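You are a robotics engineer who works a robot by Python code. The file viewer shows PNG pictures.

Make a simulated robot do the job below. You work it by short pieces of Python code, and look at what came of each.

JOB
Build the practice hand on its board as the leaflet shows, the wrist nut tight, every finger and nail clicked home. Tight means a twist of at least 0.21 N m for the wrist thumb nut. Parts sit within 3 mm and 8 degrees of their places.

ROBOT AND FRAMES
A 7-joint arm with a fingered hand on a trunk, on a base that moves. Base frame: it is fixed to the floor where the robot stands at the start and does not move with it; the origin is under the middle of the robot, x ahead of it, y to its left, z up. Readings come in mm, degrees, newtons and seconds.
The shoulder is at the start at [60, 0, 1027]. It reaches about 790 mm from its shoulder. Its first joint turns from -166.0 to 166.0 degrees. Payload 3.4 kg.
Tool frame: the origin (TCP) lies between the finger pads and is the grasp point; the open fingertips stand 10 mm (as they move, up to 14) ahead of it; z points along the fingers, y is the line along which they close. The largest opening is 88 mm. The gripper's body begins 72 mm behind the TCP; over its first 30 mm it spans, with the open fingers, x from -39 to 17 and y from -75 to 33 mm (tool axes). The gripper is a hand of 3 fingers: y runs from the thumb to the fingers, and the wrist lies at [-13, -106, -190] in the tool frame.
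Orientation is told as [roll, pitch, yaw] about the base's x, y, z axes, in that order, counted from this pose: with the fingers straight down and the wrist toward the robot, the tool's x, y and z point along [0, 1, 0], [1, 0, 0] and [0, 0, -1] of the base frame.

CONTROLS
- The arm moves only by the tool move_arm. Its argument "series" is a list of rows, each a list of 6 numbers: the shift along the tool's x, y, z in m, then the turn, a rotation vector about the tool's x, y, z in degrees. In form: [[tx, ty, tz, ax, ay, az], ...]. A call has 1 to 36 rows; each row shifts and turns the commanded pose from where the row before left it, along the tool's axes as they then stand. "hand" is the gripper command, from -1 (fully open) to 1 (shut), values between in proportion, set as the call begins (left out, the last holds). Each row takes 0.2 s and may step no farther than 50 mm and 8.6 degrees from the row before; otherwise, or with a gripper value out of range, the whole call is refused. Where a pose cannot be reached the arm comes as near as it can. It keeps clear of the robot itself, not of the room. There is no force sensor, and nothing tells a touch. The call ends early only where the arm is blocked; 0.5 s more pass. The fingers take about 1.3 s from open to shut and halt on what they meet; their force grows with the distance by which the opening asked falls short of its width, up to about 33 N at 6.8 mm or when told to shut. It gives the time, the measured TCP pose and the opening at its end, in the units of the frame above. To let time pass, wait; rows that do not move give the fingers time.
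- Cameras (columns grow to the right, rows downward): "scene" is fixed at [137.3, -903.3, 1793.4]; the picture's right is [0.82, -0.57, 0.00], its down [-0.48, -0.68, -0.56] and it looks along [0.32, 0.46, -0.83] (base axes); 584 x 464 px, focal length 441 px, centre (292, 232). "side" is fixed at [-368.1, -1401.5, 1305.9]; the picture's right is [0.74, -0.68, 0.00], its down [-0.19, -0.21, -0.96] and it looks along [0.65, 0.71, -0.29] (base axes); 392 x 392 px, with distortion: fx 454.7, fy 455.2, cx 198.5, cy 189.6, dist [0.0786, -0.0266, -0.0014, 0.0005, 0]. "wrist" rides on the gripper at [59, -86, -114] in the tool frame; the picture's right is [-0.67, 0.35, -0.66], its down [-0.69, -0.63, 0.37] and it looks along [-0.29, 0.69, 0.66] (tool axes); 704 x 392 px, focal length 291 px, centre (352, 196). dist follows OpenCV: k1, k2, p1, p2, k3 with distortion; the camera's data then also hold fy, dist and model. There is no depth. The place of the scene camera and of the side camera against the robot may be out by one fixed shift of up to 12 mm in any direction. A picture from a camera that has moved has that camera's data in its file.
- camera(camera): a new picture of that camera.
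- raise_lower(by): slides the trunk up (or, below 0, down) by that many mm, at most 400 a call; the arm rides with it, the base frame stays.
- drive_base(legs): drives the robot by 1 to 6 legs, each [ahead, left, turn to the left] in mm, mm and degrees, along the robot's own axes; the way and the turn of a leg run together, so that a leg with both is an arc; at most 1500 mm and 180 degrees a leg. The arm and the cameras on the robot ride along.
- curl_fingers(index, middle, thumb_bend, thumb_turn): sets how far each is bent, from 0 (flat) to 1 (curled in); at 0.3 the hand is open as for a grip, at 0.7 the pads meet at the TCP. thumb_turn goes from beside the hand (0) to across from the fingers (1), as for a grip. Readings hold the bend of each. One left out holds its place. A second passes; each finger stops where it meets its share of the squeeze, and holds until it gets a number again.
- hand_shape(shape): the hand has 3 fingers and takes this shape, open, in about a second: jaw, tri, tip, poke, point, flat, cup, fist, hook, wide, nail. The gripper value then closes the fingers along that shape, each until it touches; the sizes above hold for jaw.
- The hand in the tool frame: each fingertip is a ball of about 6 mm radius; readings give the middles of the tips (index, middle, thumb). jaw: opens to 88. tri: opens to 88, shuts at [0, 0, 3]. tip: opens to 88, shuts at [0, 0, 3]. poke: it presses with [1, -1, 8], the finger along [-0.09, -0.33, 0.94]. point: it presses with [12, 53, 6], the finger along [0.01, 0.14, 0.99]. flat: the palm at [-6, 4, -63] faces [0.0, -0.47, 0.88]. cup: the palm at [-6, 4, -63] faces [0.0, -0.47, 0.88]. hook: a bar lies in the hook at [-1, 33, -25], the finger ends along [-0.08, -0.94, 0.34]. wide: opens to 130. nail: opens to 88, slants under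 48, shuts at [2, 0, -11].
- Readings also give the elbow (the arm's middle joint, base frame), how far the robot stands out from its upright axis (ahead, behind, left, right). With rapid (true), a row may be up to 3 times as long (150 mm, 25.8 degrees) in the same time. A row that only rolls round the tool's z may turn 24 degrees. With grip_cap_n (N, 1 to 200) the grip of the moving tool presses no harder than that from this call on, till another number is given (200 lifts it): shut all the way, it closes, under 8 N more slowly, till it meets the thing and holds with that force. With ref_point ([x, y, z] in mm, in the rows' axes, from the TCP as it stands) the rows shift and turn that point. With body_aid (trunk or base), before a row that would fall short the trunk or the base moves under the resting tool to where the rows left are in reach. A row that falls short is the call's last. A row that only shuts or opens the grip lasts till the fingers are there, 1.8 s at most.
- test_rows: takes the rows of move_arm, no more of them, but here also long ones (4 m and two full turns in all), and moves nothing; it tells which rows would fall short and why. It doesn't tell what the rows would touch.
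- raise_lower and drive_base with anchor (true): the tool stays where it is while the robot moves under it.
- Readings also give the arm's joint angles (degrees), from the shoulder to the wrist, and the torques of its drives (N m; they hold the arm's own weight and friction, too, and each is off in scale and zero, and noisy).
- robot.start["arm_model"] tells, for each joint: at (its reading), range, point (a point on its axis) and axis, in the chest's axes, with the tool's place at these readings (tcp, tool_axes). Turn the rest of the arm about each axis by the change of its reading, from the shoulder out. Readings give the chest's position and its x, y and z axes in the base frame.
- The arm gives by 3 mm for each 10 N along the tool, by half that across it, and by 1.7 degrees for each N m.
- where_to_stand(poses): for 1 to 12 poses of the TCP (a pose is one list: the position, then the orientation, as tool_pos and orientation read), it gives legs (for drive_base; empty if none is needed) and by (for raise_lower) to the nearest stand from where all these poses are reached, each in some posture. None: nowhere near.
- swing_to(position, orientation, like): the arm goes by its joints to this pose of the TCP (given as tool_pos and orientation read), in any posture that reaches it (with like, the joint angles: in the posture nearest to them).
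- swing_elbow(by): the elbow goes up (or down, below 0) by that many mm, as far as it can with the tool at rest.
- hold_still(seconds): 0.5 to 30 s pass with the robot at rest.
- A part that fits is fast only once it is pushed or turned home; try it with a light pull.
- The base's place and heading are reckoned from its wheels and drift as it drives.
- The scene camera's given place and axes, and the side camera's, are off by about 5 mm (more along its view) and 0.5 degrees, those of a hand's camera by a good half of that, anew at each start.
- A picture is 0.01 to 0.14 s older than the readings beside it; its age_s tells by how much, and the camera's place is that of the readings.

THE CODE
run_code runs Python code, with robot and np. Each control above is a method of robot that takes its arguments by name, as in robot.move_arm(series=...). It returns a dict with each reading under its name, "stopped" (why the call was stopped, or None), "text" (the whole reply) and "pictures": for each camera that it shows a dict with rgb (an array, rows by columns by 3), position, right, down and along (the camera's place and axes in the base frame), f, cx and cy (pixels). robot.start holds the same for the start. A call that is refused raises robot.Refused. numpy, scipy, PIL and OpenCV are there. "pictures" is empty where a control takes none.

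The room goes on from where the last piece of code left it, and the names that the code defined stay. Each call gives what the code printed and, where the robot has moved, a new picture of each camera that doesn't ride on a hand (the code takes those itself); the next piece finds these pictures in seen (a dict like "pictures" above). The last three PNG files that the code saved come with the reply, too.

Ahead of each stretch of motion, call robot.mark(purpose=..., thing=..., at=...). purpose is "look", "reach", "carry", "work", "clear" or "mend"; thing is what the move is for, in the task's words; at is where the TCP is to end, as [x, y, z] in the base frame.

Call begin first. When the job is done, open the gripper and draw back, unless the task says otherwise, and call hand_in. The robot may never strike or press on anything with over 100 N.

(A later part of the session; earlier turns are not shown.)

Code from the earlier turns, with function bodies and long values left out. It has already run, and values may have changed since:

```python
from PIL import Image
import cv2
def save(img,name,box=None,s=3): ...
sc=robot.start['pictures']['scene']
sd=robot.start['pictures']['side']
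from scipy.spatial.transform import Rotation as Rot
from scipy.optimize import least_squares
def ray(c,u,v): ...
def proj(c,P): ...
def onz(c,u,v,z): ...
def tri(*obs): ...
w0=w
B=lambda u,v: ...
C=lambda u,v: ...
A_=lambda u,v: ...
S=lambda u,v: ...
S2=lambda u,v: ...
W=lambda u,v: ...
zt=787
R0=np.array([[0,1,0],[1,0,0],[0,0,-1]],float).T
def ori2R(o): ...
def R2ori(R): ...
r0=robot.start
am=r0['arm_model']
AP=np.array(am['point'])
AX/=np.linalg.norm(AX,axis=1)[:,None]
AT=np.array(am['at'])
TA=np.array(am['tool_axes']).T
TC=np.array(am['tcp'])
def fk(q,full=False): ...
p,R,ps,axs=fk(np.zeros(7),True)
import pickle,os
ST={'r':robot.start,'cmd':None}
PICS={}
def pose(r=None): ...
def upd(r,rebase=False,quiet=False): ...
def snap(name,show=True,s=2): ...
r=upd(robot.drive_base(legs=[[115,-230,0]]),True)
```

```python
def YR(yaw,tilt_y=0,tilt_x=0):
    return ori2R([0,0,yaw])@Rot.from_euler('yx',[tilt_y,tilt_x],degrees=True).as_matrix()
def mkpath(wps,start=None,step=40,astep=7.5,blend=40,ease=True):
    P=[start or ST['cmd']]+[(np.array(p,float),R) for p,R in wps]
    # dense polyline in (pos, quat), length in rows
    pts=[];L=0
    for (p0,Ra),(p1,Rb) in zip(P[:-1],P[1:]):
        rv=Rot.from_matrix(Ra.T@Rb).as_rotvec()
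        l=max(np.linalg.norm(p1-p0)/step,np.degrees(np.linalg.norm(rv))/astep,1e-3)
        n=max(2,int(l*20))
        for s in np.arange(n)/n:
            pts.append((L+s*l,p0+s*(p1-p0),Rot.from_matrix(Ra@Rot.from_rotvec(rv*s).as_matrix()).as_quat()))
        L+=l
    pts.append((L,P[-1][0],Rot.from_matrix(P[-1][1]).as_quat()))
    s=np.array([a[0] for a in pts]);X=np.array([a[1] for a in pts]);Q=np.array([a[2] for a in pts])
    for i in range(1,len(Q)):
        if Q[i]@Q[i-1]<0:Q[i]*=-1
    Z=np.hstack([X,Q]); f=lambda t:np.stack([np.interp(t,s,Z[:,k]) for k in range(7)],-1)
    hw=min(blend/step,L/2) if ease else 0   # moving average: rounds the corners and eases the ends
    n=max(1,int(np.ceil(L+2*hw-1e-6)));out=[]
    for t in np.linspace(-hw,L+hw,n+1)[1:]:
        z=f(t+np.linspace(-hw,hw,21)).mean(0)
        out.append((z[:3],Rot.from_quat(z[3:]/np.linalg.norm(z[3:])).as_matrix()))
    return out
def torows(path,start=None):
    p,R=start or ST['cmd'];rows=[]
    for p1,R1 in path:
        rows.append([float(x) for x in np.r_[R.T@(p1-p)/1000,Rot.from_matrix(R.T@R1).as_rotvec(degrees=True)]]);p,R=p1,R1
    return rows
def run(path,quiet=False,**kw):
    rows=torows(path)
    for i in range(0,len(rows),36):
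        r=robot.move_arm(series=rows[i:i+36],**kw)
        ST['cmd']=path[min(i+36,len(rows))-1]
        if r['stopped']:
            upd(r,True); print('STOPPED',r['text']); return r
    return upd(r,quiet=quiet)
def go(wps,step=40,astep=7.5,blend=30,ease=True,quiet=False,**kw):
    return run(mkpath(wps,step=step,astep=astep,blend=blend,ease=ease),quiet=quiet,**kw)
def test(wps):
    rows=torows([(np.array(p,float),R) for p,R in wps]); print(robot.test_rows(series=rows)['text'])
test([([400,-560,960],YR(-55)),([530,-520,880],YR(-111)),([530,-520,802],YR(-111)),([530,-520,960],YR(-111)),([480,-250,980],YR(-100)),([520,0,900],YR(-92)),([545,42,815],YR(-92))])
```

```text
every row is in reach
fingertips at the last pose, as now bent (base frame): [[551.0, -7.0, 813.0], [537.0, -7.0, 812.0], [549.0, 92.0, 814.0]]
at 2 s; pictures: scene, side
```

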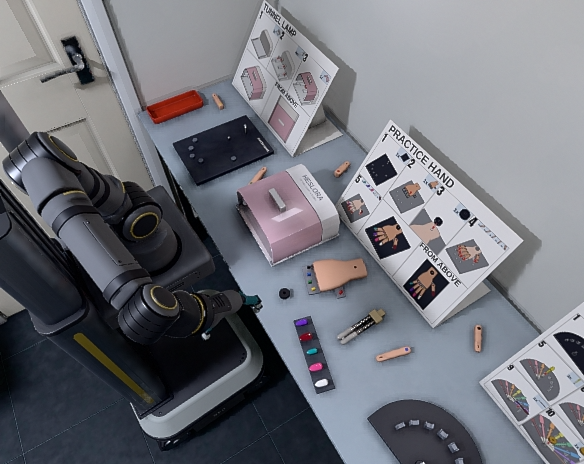

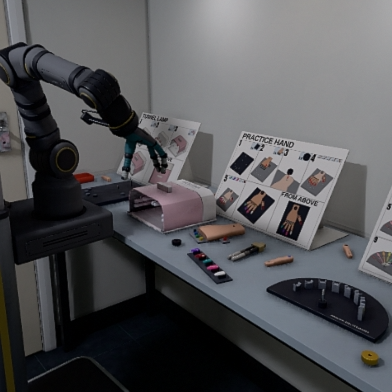

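```python
robot.mark(purpose='reach',thing='palm of the practice hand',at=[530,-520,805])
go([([400,-560,950],YR(-35))])
c=snap('w2')
```

```text
t 4.8 pos [402.5, -558.3, 949.5] ori [-0.1, 0.2, -35.0] w 87.6 stop None | cmd [ 400. -560.  950.] [  0.   0. -35.]
   q [-0.8, 0.5, -65.1, 124.2, 39.4, 28.0, -59.9] tq [-0.08, -2.56, -0.31, -5.55, 0.25, -0.07, -0.05] chest [113.4, -229.3, 1027.0]
at 5 s; pictures: scene, side, w2.png
```

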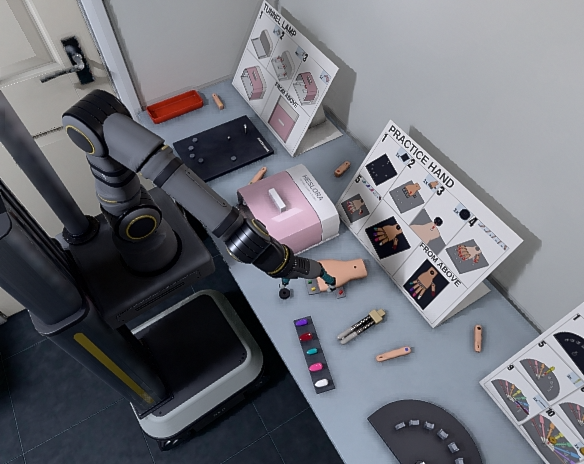

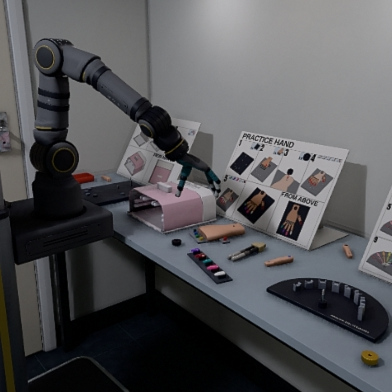

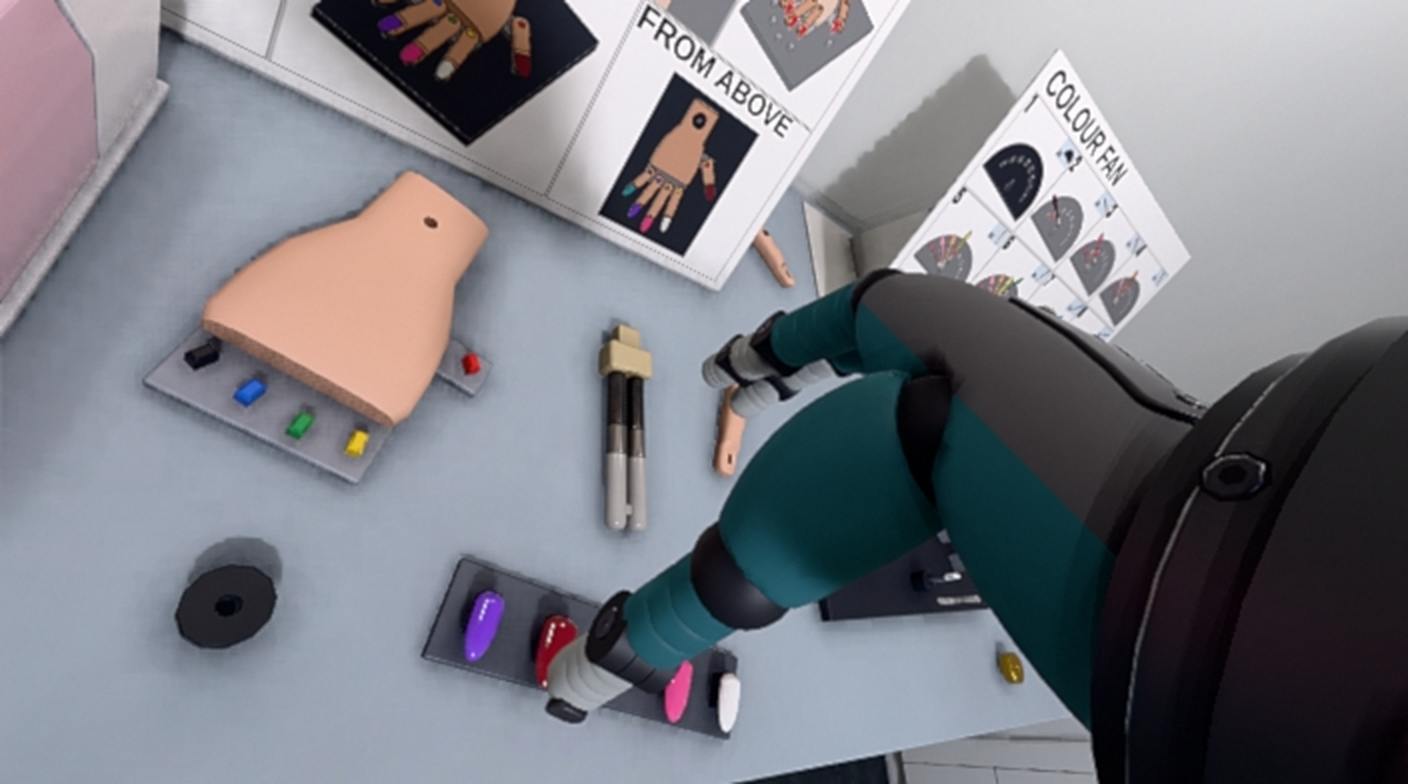

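```python
def crop(name,box,s,out=None,marks=None,gam=1.0,grid=10):
    from PIL import ImageDraw
    c=PICS[name] if isinstance(name,str) else name
    a=(255*(np.asarray(c['rgb'])/255.)**gam).astype(np.uint8)
    im=Image.fromarray(a).crop(box).resize((int((box[2]-box[0])*s),int((box[3]-box[1])*s)),Image.BICUBIC)
    d=ImageDraw.Draw(im)
    if grid:
        for x in range(-(-box[0]//grid)*grid,box[2],grid): d.line([((x-box[0])*s,0),((x-box[0])*s,6)],fill=(255,255,0)); d.text(((x-box[0])*s+2,6),str(x),fill=(255,255,0))
        for y in range(-(-box[1]//grid)*grid,box[3],grid): d.line([(0,(y-box[1])*s),(6,(y-box[1])*s)],fill=(255,255,0)); d.text((8,(y-box[1])*s-4),str(y),fill=(255,255,0))
    for m in (marks or []):
        uv=np.atleast_2d(m[0] if isinstance(m,tuple) else m); col=m[1] if isinstance(m,tuple) else (0,255,0)
        q=(uv-np.array(box[:2]))*s
        for x,y in q: d.ellipse([x-1.5,y-1.5,x+1.5,y+1.5],fill=col)
    if out: im.save(out)
    return im
crop('w2',(60,75,260,335),6,'a.png')
crop('w1',(210,95,340,175),10,'b.png')
crop('w2',(150,0,450,150),5,'c.png',gam=0.8)
P2=lambda n,u,v:(PICS[n],u/2,v/2)
for n,a,b in [('hole',(632,240),(430,222)),('nut',(458,314),(228,605)),('plateA',(484,229),(144,380)),('plateB',(533,319),(355,482)),('strip',(513,405),(423,655)),('strip2',(555,384),(463,557))]:
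    print(n,tri(P2('w1',*a),P2('w2',*b)))
```

```text
hole (array([ 584.8, -528.5,  798.4]), [0.7, 0.7])
nut (array([ 396.8, -479.6,  785.4]), [1.2, 1.2])
plateA (array([ 481.5, -440.4,  775.6]), [0.2, 0.2])
plateB (array([ 449. , -516.7,  775.9]), [0.0, 0.0])
strip (array([ 375.4, -550.7,  778.8]), [0.7, 0.7])
strip2 (array([ 416.6, -564.7,  777.3]), [1.4, 1.4])
at 5 s; pictures: a.png, b.png, c.png
```

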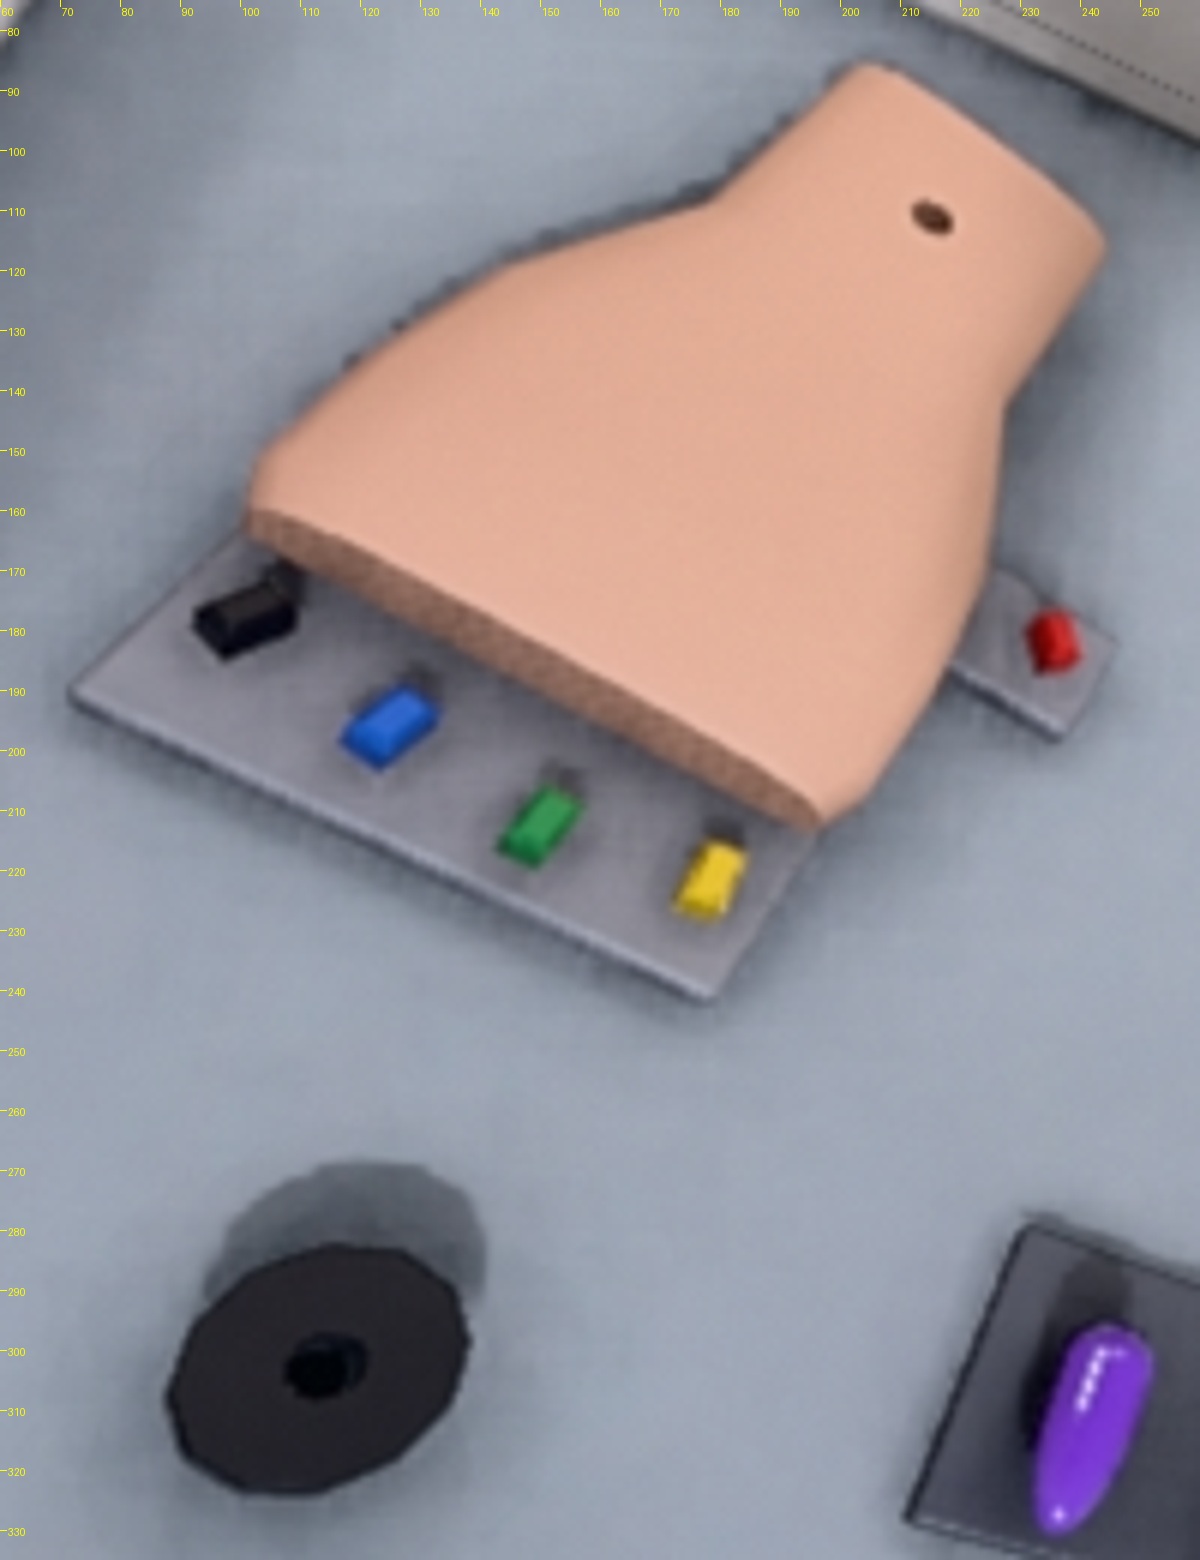

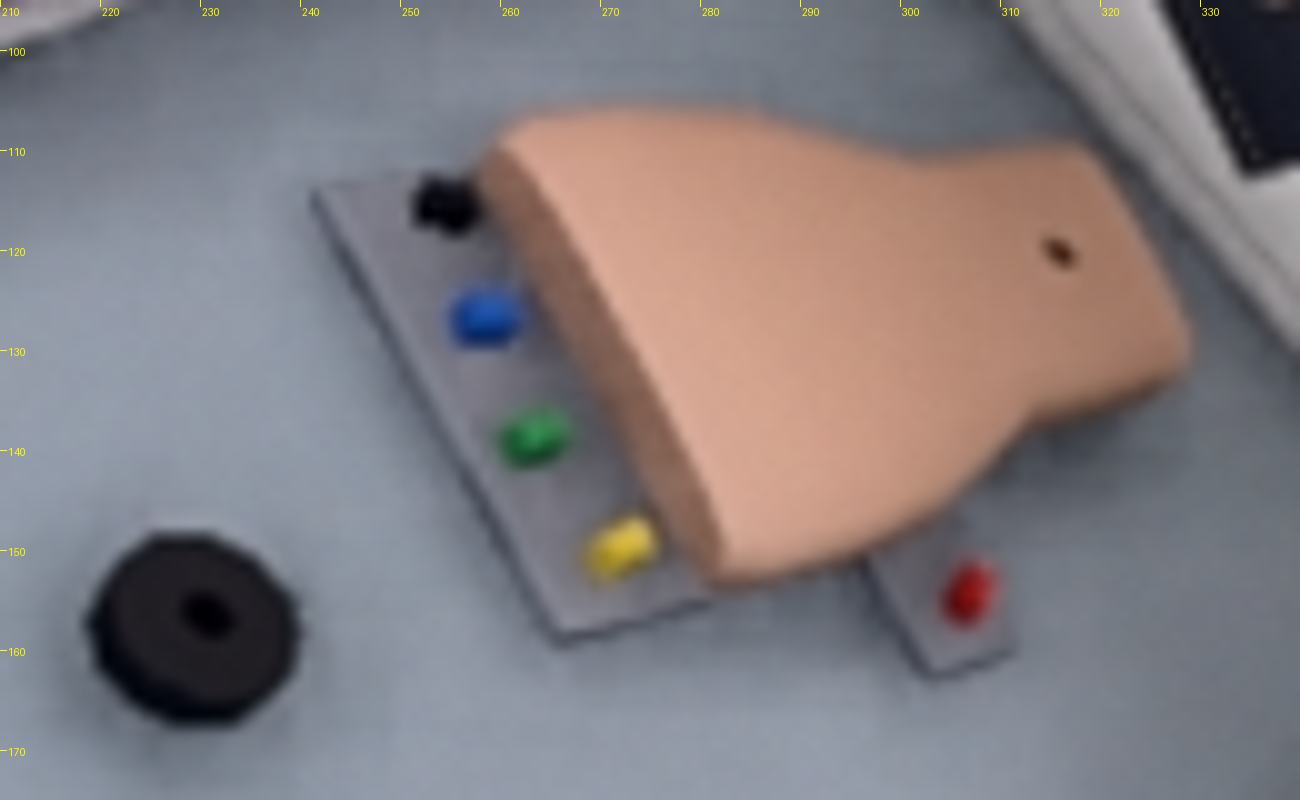

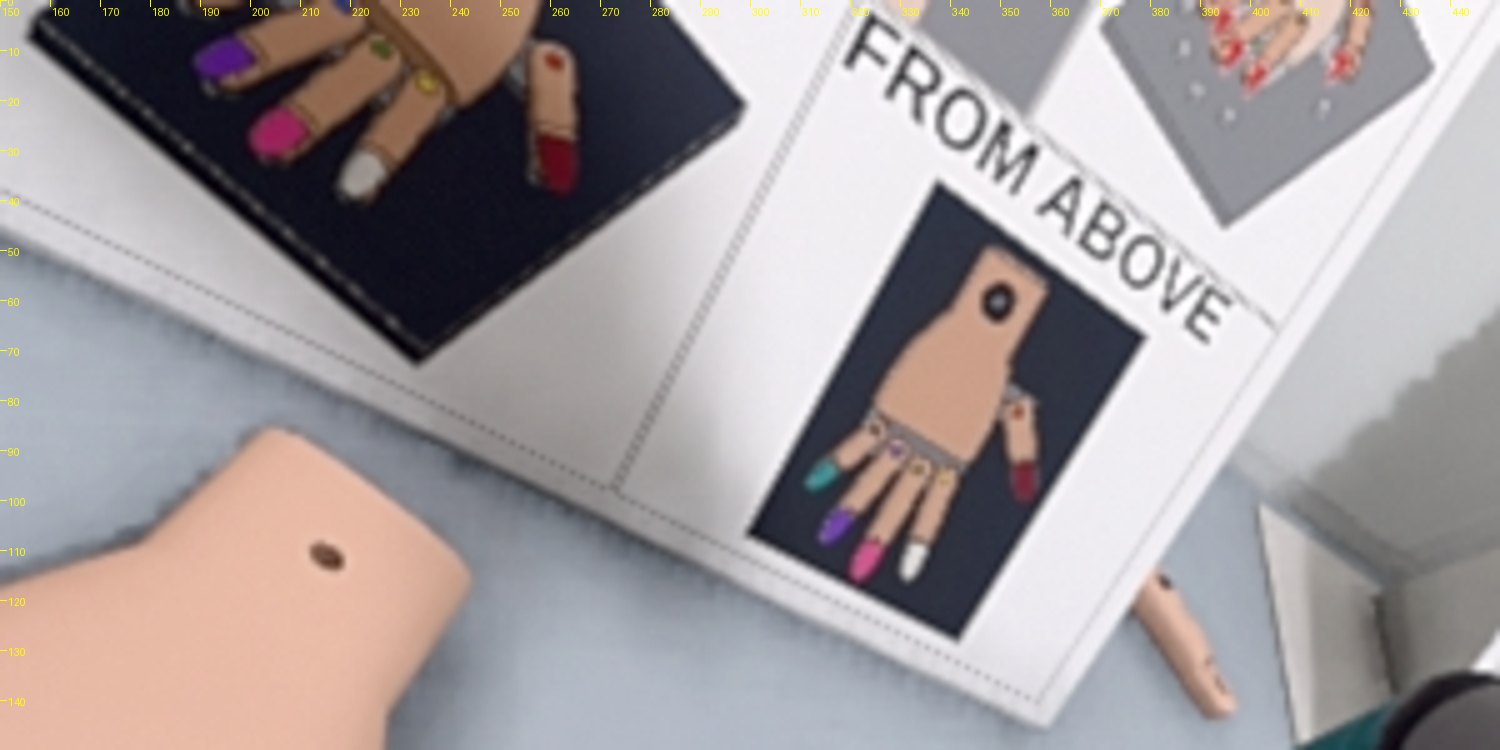

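```python
def goM(wps,**kw):
    ST['cmd']=pose(); return go(wps,**kw)
goM([([500,-525,925],YR(-90)),([534,-507,870],YR(-112.6))])
c=snap('w3')
```

```text
t 7.6 pos [537.5, -508.0, 871.2] ori [0.0, -0.1, -112.7] w 87.6 stop None | cmd [ 534. -507.  870.] [   0.     0.  -112.6]
   q [-13.7, 43.1, -49.7, 97.1, -7.4, 49.4, 91.2] tq [0.11, -8.77, -3.51, -4.43, -0.27, 0.09, 0.02] chest [113.5, -228.9, 1027.0]
at 8 s; pictures: scene, side, w3.png
```

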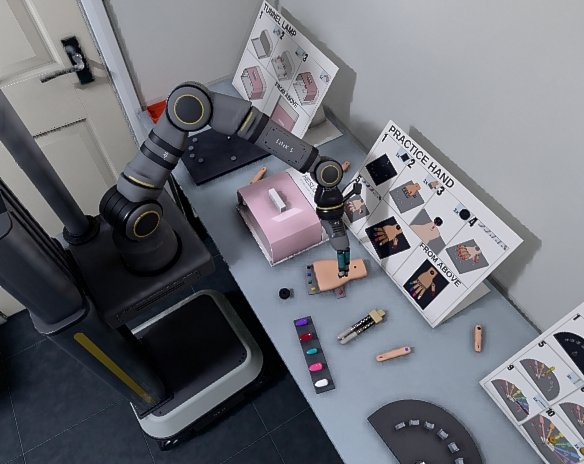

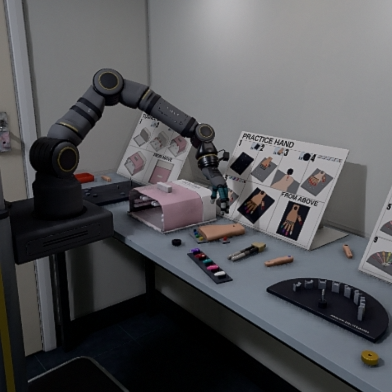

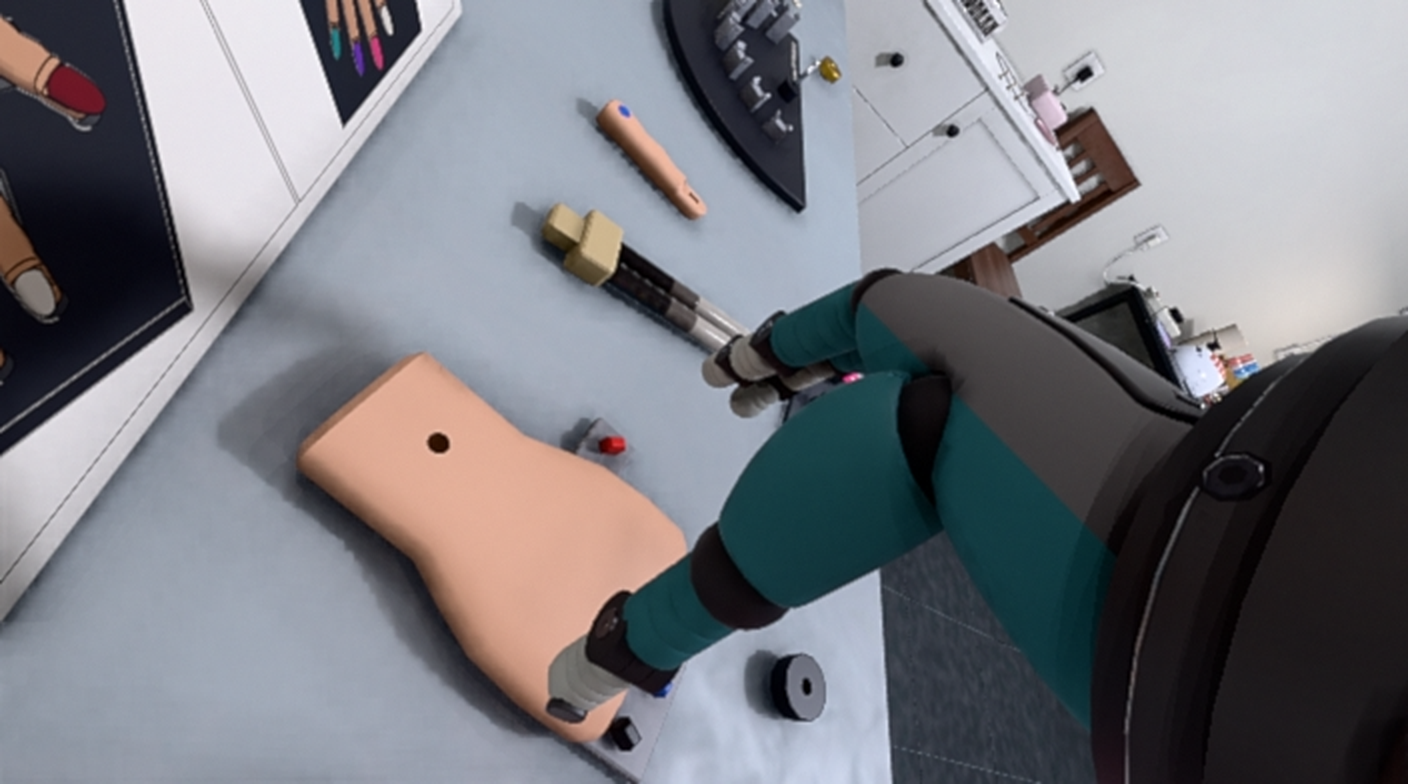

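```python
w0c=dict(w0); w0c['tp'],w0c['tR']=pose(robot.start); PICS['w0']=w0c
for n in ['w0','w1','w2','w3']:
    c=PICS[n]; Rc=np.array([c['right'],c['down'],c['along']]).T
    print(n,np.round(c['tR'].T@(c['position']-c['tp']),2).tolist(),np.round((c['tR'].T@Rc).T,4).tolist())
def fkb(r):
    p,R=fk(np.array(r['joint angles'])); Cx=np.array(r['chest axes']).T
    return np.array(r['chest position'])+Cx@p,R2ori(Cx@R)
print(fkb(ST['r']),fkb(robot.start))
crop('w3',(140,165,420,392),5,'a.png')
crop('w3',(80,0,430,170),4,'b.png')
crop('w2',(290,90,410,270),7,'c.png')
```

```text
w0 [59.5, -84.3, -114.75] [[-0.6695, 0.3492, -0.6556], [-0.6856, -0.6301, 0.3644], [-0.2859, 0.6934, 0.6613]]
w1 [59.75, -84.3, -114.15] [[-0.6689, 0.3502, -0.6557], [-0.6867, -0.6286, 0.3648], [-0.2845, 0.6944, 0.661]]
w2 [57.91, -85.65, -114.1] [[-0.6706, 0.3482, -0.655], [-0.6851, -0.6295, 0.3667], [-0.2846, 0.6947, 0.6606]]
w3 [57.93, -84.95, -113.95] [[-0.6705, 0.3495, -0.6544], [-0.6853, -0.6296, 0.366], [-0.2841, 0.6939, 0.6617]]
(array([ 537.1, -507.6,  870.9]), array([  -0.1,   -0.1, -112.7])) (array([ 107.3, -345.6, 1041.1]), array([-0., -0.,  0.]))
at 8 s; pictures: a.png, b.png, c.png
```

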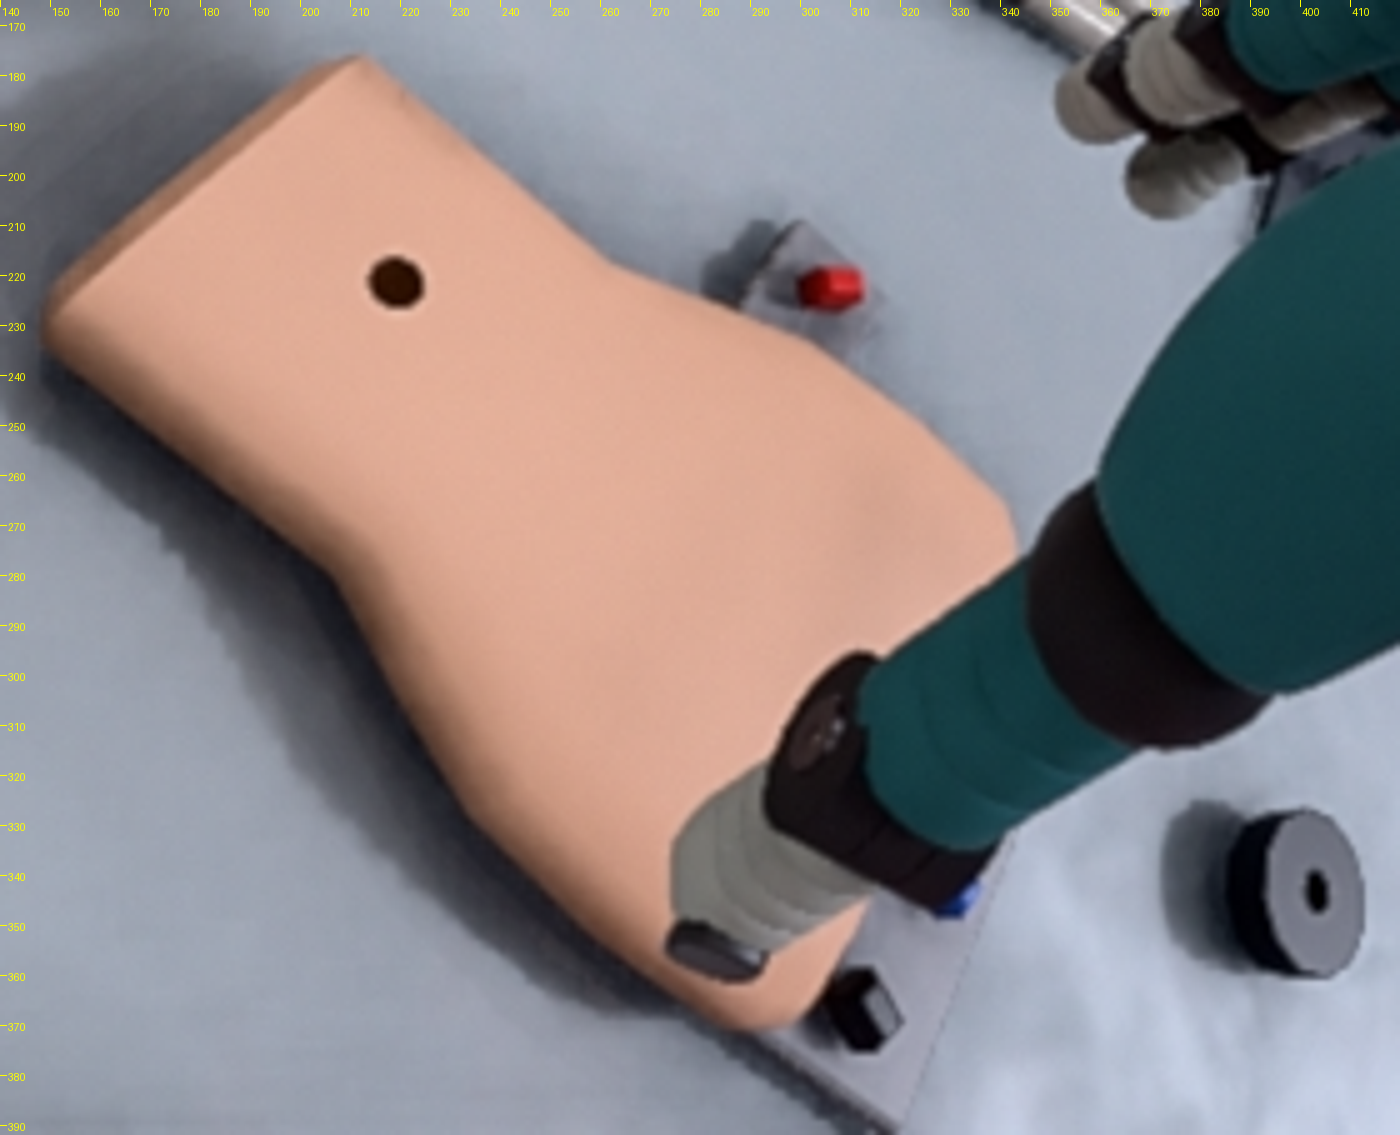

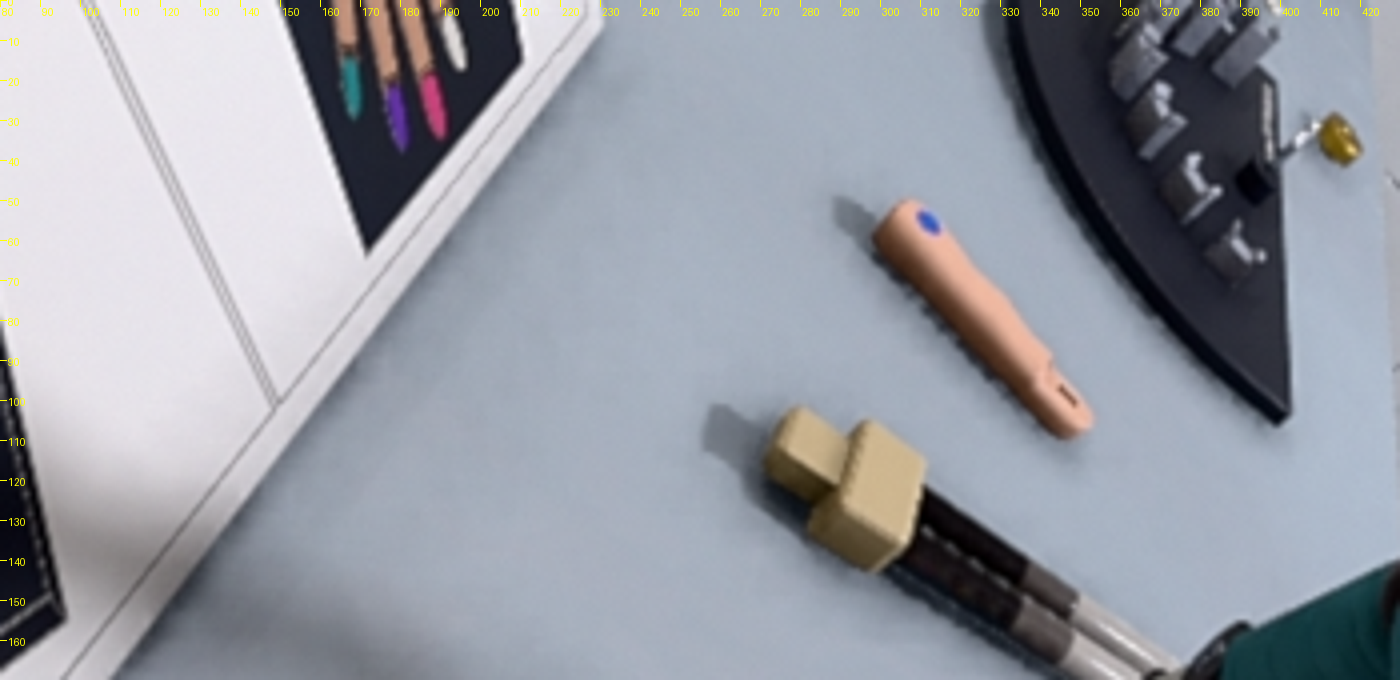

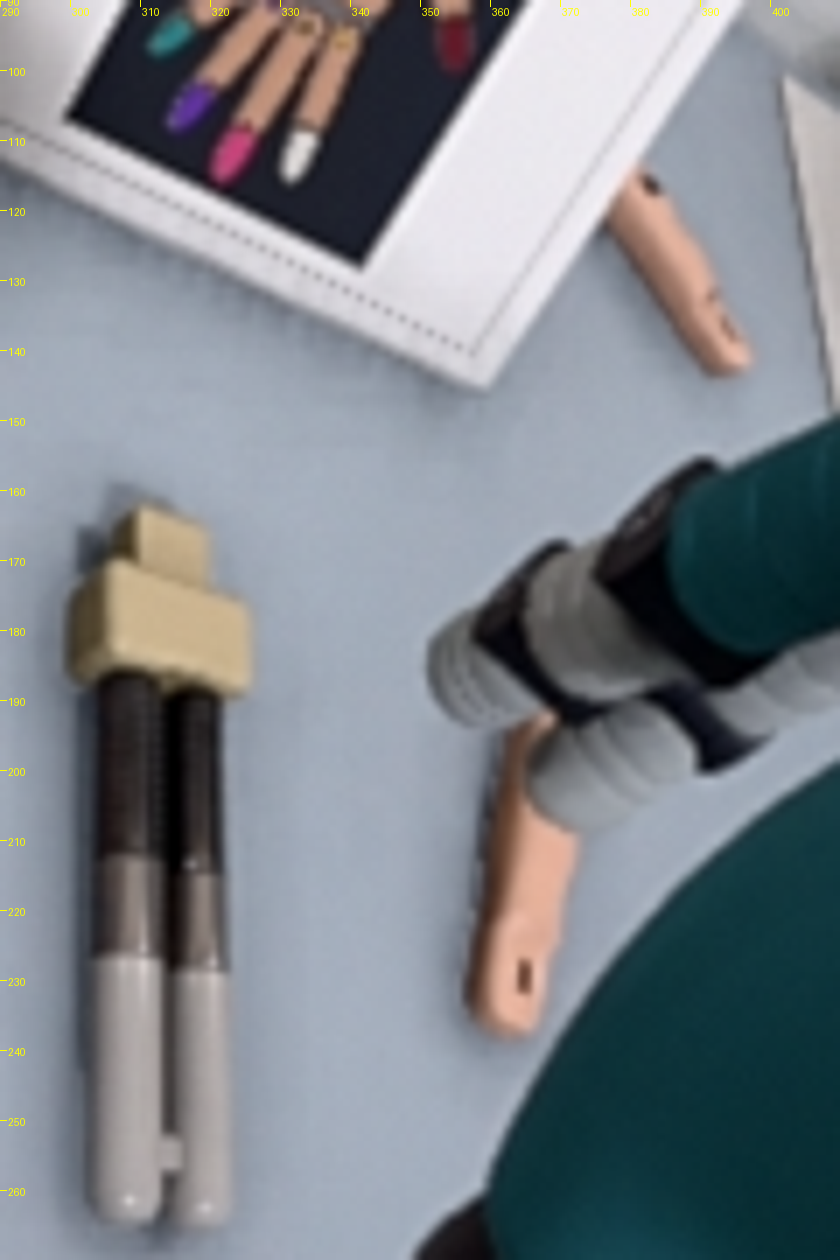

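```python
CT0=np.array([58.8,-85.0,-114.2])
_R=np.mean([PICS[n]['tR'].T@np.array([PICS[n]['right'],PICS[n]['down'],PICS[n]['along']]).T for n in ['w0','w1','w2','w3']],0)
U,_,Vt=np.linalg.svd(_R); CR0=U@Vt
OBS={}
def ob(f,**k):
    OBS.setdefault(f,{}).update(k)
ob('palm_hole0',w1=(315.9,120.2),w2=(215.3,111.2),w3=(219.2,221.4))
ob('nut0',w1=(230.7,156.5),w2=(113,303.3),w3=(403.4,343.2))
ob('plateA0',w1=(241.4,114.2),w2=(71.7,190))
ob('plateB0',w1=(265.8,159.0),w2=(178.3,241.2))
ob('lf1',w2=(299.1,107.1),w3=(171.8,64.5))
ob('lf2',w2=(341.7,128.6),w3=(210.8,15.5))
ob('lf3',w2=(234,73.4),w3=(96.2,154.3))
ob('blue_slot0',w2=(364.7,229.4),w3=(347,98.8))
ob('tab0',w2=(246.5,182),w3=(299.8,208.9),w1=(311.5,160.2))
for f,o in OBS.items(): print(f,tri(*[(PICS[n],*uv) for n,uv in o.items()]))
c=PICS['w3']
tips=c['tp']+c['tips']@c['tR'].T
print(proj(c,tips))
crop('w3',(250,150,420,380),5,'a.png',marks=[proj(c,tips)])
crop('w1',(260,0,520,175),5,'b.png')
```

```text
palm_hole0 (array([ 582.7, -529.4,  800.6]), [1.9, 0.8, 2.1])
nut0 (array([ 395.6, -480.7,  791.1]), [0.9, 0.9, 1.6])
plateA0 (array([ 481.5, -439.8,  775.2]), [0.6, 0.6])
plateB0 (array([ 448.1, -516.2,  777.2]), [1.0, 1.0])
lf1 (array([ 647.5, -636.6,  794.2]), [0.4, 0.4])
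lf2 (array([ 643.4, -712.6,  793.9]), [0.2, 0.2])
lf3 (array([ 653.9, -547.1,  794.3]), [0.9, 0.9])
blue_slot0 (array([ 485.8, -741.3,  789.2]), [0.2, 0.2])
tab0 (array([ 518.7, -573.5,  781.7]), [1.3, 1.6, 2.2])
[[361.5 185.6]
 [377.3 202.1]
 [292.7 345.5]]
at 8 s; pictures: a.png, b.png
```

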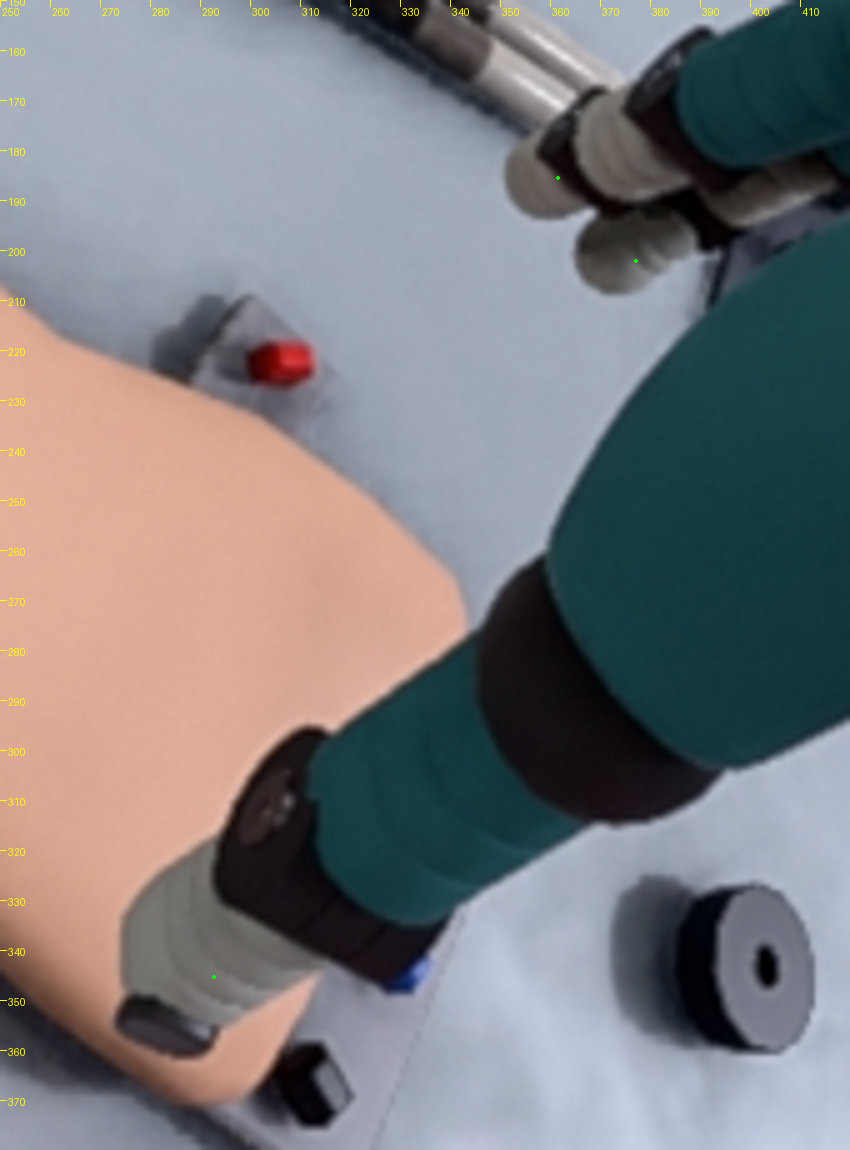

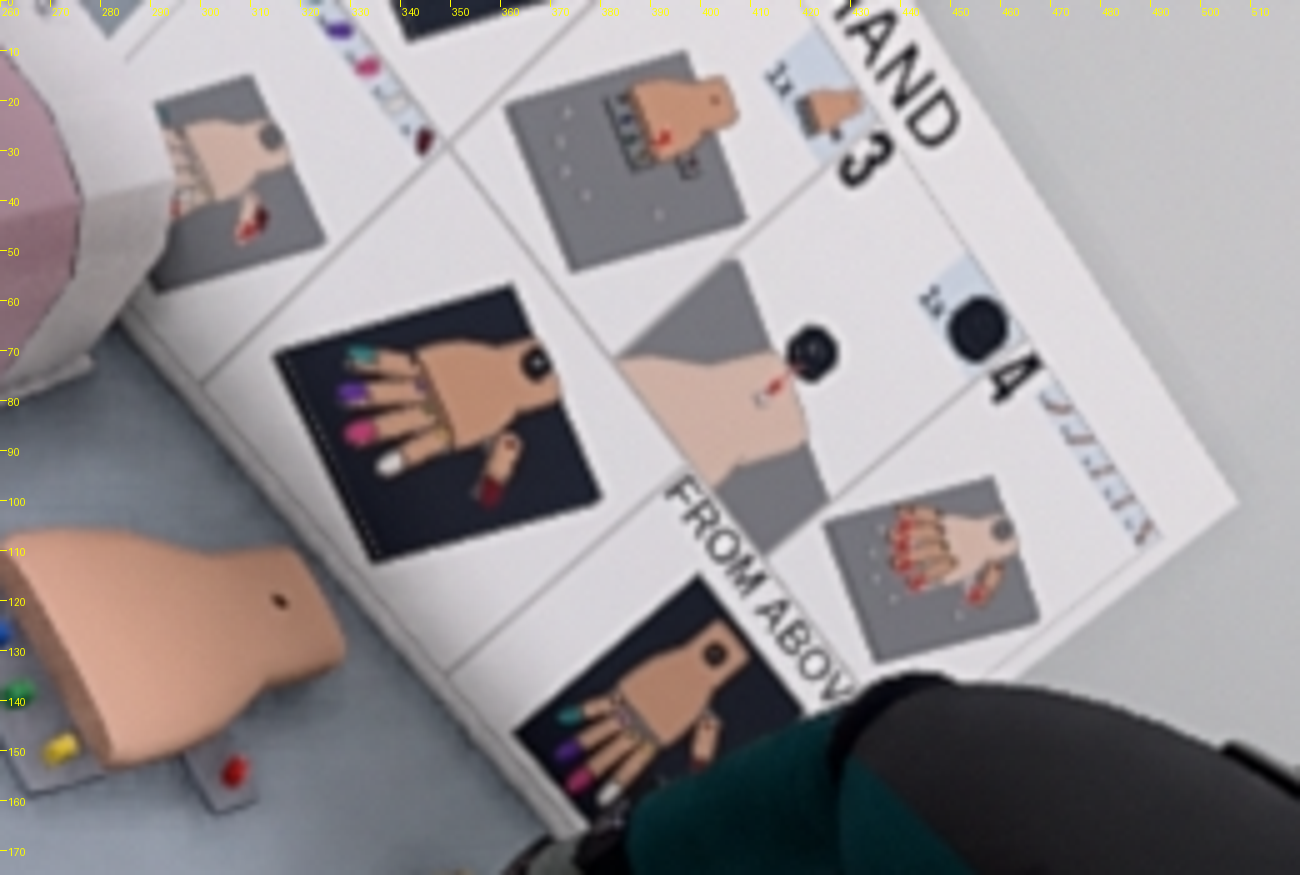

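```python
ob('lf3',w1=(260+601/5,499/5)); ob('lf1',w1=(260+513/5,733/5)); ob('lf4',w1=(260+375/5,564/5),w2=(150+28/5,37/5))
# lf3 is the drawn board's near right corner
OBS['lf3']={'w1':(260+601/5,499/5),'w2':(150+746/5,104/5)}
ob('lf4',w1=(260+375/5,564/5),w2=(234,73.4),w3=(96.2,154.3))
ob('lf5',w1=(260+274/5,355/5),w2=(150+28/5,37/5))
ob('lf6',w1=(260+699/5,574/5),w2=(150+936/5,181/5))
STAND={'w0':0,'w1':1,'w2':1,'w3':1}
HE={'t':CT0.copy(),'R':CR0.copy()}
PTS={};FIX={}
def rawpose(c):
    # mean of the tool reading and of the tool pose implied by the camera reading
    Rc=np.array([c['right'],c['down'],c['along']]).T; U,_,Vt=np.linalg.svd(Rc); Rc=U@Vt
    R2=Rc@CR0.T; R=c['tR']@Rot.from_rotvec(0.5*Rot.from_matrix(c['tR'].T@R2).as_rotvec()).as_matrix()
    p2=c['position']-R2@CT0
    return 0.5*(c['tp']+p2),R
def mkcam(p,R,t=None,Rh=None,rgb=None):
    t=HE['t'] if t is None else t; Rh=HE['R'] if Rh is None else Rh
    Rc=R@Rh
    return dict(position=p+R@t,right=Rc[:,0],down=Rc[:,1],along=Rc[:,2],f=290.7,cx=352.,cy=196.,rgb=rgb,tp=p,tR=R)
CAM={};STF={}
def stT(s):
    a=STF.get(s,np.zeros(3)); Rz=Rot.from_euler('z',a[2],degrees=True).as_matrix(); c0=np.array([450,-200,0.])
    return Rz,c0-Rz@c0+np.r_[a[:2],0]
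def cam(n):
    if n in CAM: return CAM[n]
    p,R=rawpose(PICS[n]); Rz,t=stT(STAND[n]); return mkcam(Rz@p+t,Rz@R,rgb=PICS[n]['rgb'])
TIPOBS=[([5.9,49.5,1.9],(359.2,185.2)),([-9.8,50,2.3],(373.3,200.7)),([-0.5,-50,1],(289,341))]
def BA(sp=0.6,sr=0.08,spx=0.4,verbose=True,tipw=2.0):
    from scipy.sparse import lil_matrix
    fs=[f for f,o in OBS.items() if len(o)>=2]
    ims=sorted({n for f in fs for n in OBS[f]}); sts=sorted({STAND[n] for n in ims}-{1})
    raw={n:rawpose(PICS[n]) for n in ims}
    X0=[tri(*[(cam(n),*uv) for n,uv in OBS[f].items()])[0] for f in fs]
    x0=np.r_[np.zeros(6),np.zeros(6*len(ims)),np.ravel([STF.get(s,np.zeros(3)) for s in sts]),np.ravel(X0)]
    byim={n:([i for i,f in enumerate(fs) if n in OBS[f]]) for n in ims}
    uvs={n:np.array([OBS[fs[i]][n] for i in byim[n]]) for n in ims}
    def unpack(x):
        t=CT0+x[:3];Rh=CR0@Rot.from_rotvec(np.radians(x[3:6])).as_matrix();k=6;cams={}
        d=x[k:k+6*len(ims)].reshape(-1,6);k+=6*len(ims)
        sa=x[k:k+3*len(sts)].reshape(-1,3)
        for s,a in zip(sts,sa): STF[s]=a.copy()
        k+=3*len(sts); dR=Rot.from_rotvec(np.radians(d[:,3:])).as_matrix(); TT={s:stT(s) for s in sts+[1]}
        for n,e,dr in zip(ims,d,dR):
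            p,R=raw[n];Rz,tt=TT[STAND[n]]
            cams[n]=mkcam(Rz@(p+e[:3])+tt,Rz@dr@R,t,Rh,PICS[n]['rgb'])
        return t,Rh,cams,d,sa,x[k:].reshape(-1,3)
    def res(x):
        t,Rh,cams,d,sa,X=unpack(x)
        r=[(proj(cams[n],X[byim[n]])-uvs[n]).ravel()/spx for n in ims]
        c0=mkcam(np.zeros(3),np.eye(3),t,Rh)
        r+=[(proj(c0,np.array([a for a,b in TIPOBS]))-np.array([b for a,b in TIPOBS])).ravel()/tipw]
        r+=[x[:3]/2.5,x[3:6]/0.3,(d/np.array([sp]*3+[sr]*3)).ravel(),(sa/np.array([8,8,0.8])).ravel()]
        return np.concatenate(r)
    s=least_squares(res,x0,loss='soft_l1',f_scale=2.0,x_scale=1.0)
    t,Rh,cams,d,sa,X=unpack(s.x);HE['t']=t;HE['R']=Rh;CAM.update(cams)
    for f,P in zip(fs,X):PTS[f]=P
    cov=np.linalg.inv(s.jac.T@s.jac); sd_=np.sqrt(np.diag(cov))
    with np.printoptions(precision=2):
        print('HE dt',s.x[:3],'+-',sd_[:3],'dr',s.x[3:6],'+-',sd_[3:6],'cost',round(s.cost,1),'stands',dict(zip(sts,sa)))
        if verbose:
            for n,e in zip(ims,d): print(' ',n,e)
            for f in fs:
                if verbose is True or any(f.startswith(v) for v in verbose): print(' ',f,PTS[f],{n:round(float(np.linalg.norm(proj(cams[n],PTS[f])-uv)),1) for n,uv in OBS[f].items()})
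BA()
def ortho(n,cen,half,z,s=8,ang=0,out=None,marks=None,gam=1.0,grid=10):
    # top view of plane z; picture right = direction ang, picture up = ang+90
    from PIL import ImageDraw
    c=cam(n) if isinstance(n,str) else n
    hx,hy=half; ex=np.array([np.cos(np.radians(ang)),np.sin(np.radians(ang)),0]);ey=np.array([-ex[1],ex[0],0])
    a=(np.arange(int(2*hx*s))+.5)/s-hx;b=hy-(np.arange(int(2*hy*s))+.5)/s
    O=np.array([cen[0],cen[1],z]);P=O+a[None,:,None]*ex+b[:,None,None]*ey
    uv=(proj(c,P)-0.5).astype(np.float32)
    src=(255*(np.asarray(c['rgb'])/255.)**gam).astype(np.uint8)
    im=Image.fromarray(cv2.remap(src,uv[...,0],uv[...,1],cv2.INTER_CUBIC));d=ImageDraw.Draw(im)
    if grid:
        for g in range(-int(hx//grid)*grid,int(hx)+1,grid): d.line([((g+hx)*s,0),((g+hx)*s,6)],fill=(255,255,0));d.text(((g+hx)*s+2,6),str(g),fill=(255,255,0))
        for g in range(-int(hy//grid)*grid,int(hy)+1,grid): d.line([(0,(hy-g)*s),(6,(hy-g)*s)],fill=(255,255,0));d.text((8,(hy-g)*s-4),str(g),fill=(255,255,0))
    for m in (marks or []):
        Q=np.atleast_2d(m[0] if isinstance(m,tuple) else m);col=m[1] if isinstance(m,tuple) else (0,255,0)
        for q in Q:
            o,dd=ray(c,*proj(c,q));q=o+dd*(z-o[2])/dd[2]
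            x,y=((q-O)@ex+hx)*s,(hy-(q-O)@ey)*s;d.ellipse([x-1.5,y-1.5,x+1.5,y+1.5],fill=col)
    if out: im.save(out)
    return im
H=PTS['palm_hole0']; ang=np.degrees(np.arctan2(*(PTS['plateA0']-PTS['plateB0'])[[1,0]]))-90; print(ang)
ax=np.array([np.cos(np.radians(ang)),np.sin(np.radians(ang)),0])
ortho('w2',H-50*ax,(90,70),788,7,ang,'a.png');ortho('w3',H-50*ax,(90,70),788,7,ang,'b.png')
```

```text
HE dt [-2.4  -1.23 -1.46] +- [0.91 0.93 1.28] dr [ 0.15 -0.01  0.07] +- [0.16 0.13 0.21] cost 8.2 stands {}
  w1 [ 0.15  0.13  0.21  0.01 -0.02  0.  ]
  w2 [-0.28 -0.16 -0.33  0.    0.02 -0.  ]
  w3 [ 0.12  0.04  0.11 -0.01 -0.01  0.01]
  palm_hole0 [ 581.74 -530.03  802.37] {'w1': 0.2, 'w2': 0.3, 'w3': 0.3}
  nut0 [ 394.39 -481.09  792.88] {'w1': 0.5, 'w2': 0.2, 'w3': 0.1}
  plateA0 [ 478.38 -441.65  780.55] {'w1': 0.1, 'w2': 0.0}
  plateB0 [ 446.14 -517.58  781.11] {'w1': 0.3, 'w2': 0.2}
  lf1 [ 647.04 -637.8   794.39] {'w2': 0.0, 'w3': 0.1, 'w1': 0.5}
  lf2 [ 642.85 -714.11  794.35] {'w2': 0.0, 'w3': 0.0}
  lf3 [ 696.9  -591.05  872.2 ] {'w1': 0.4, 'w2': 0.2}
  blue_slot0 [ 484.26 -741.8   790.65] {'w2': 0.0, 'w3': 0.0}
  tab0 [ 517.51 -573.96  783.93] {'w2': 0.5, 'w3': 0.1, 'w1': 0.7}
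  lf4 [ 653.31 -547.27  794.87] {'w1': 0.5, 'w2': 0.3, 'w3': 0.0}
  lf5 [ 666.99 -461.27  817.09] {'w1': 0.1, 'w2': 0.1}
  lf6 [ 699.74 -640.96  882.34] {'w1': 0.1, 'w2': 0.0}
-23.006879557219676
at 8 s; pictures: a.png, b.png
```

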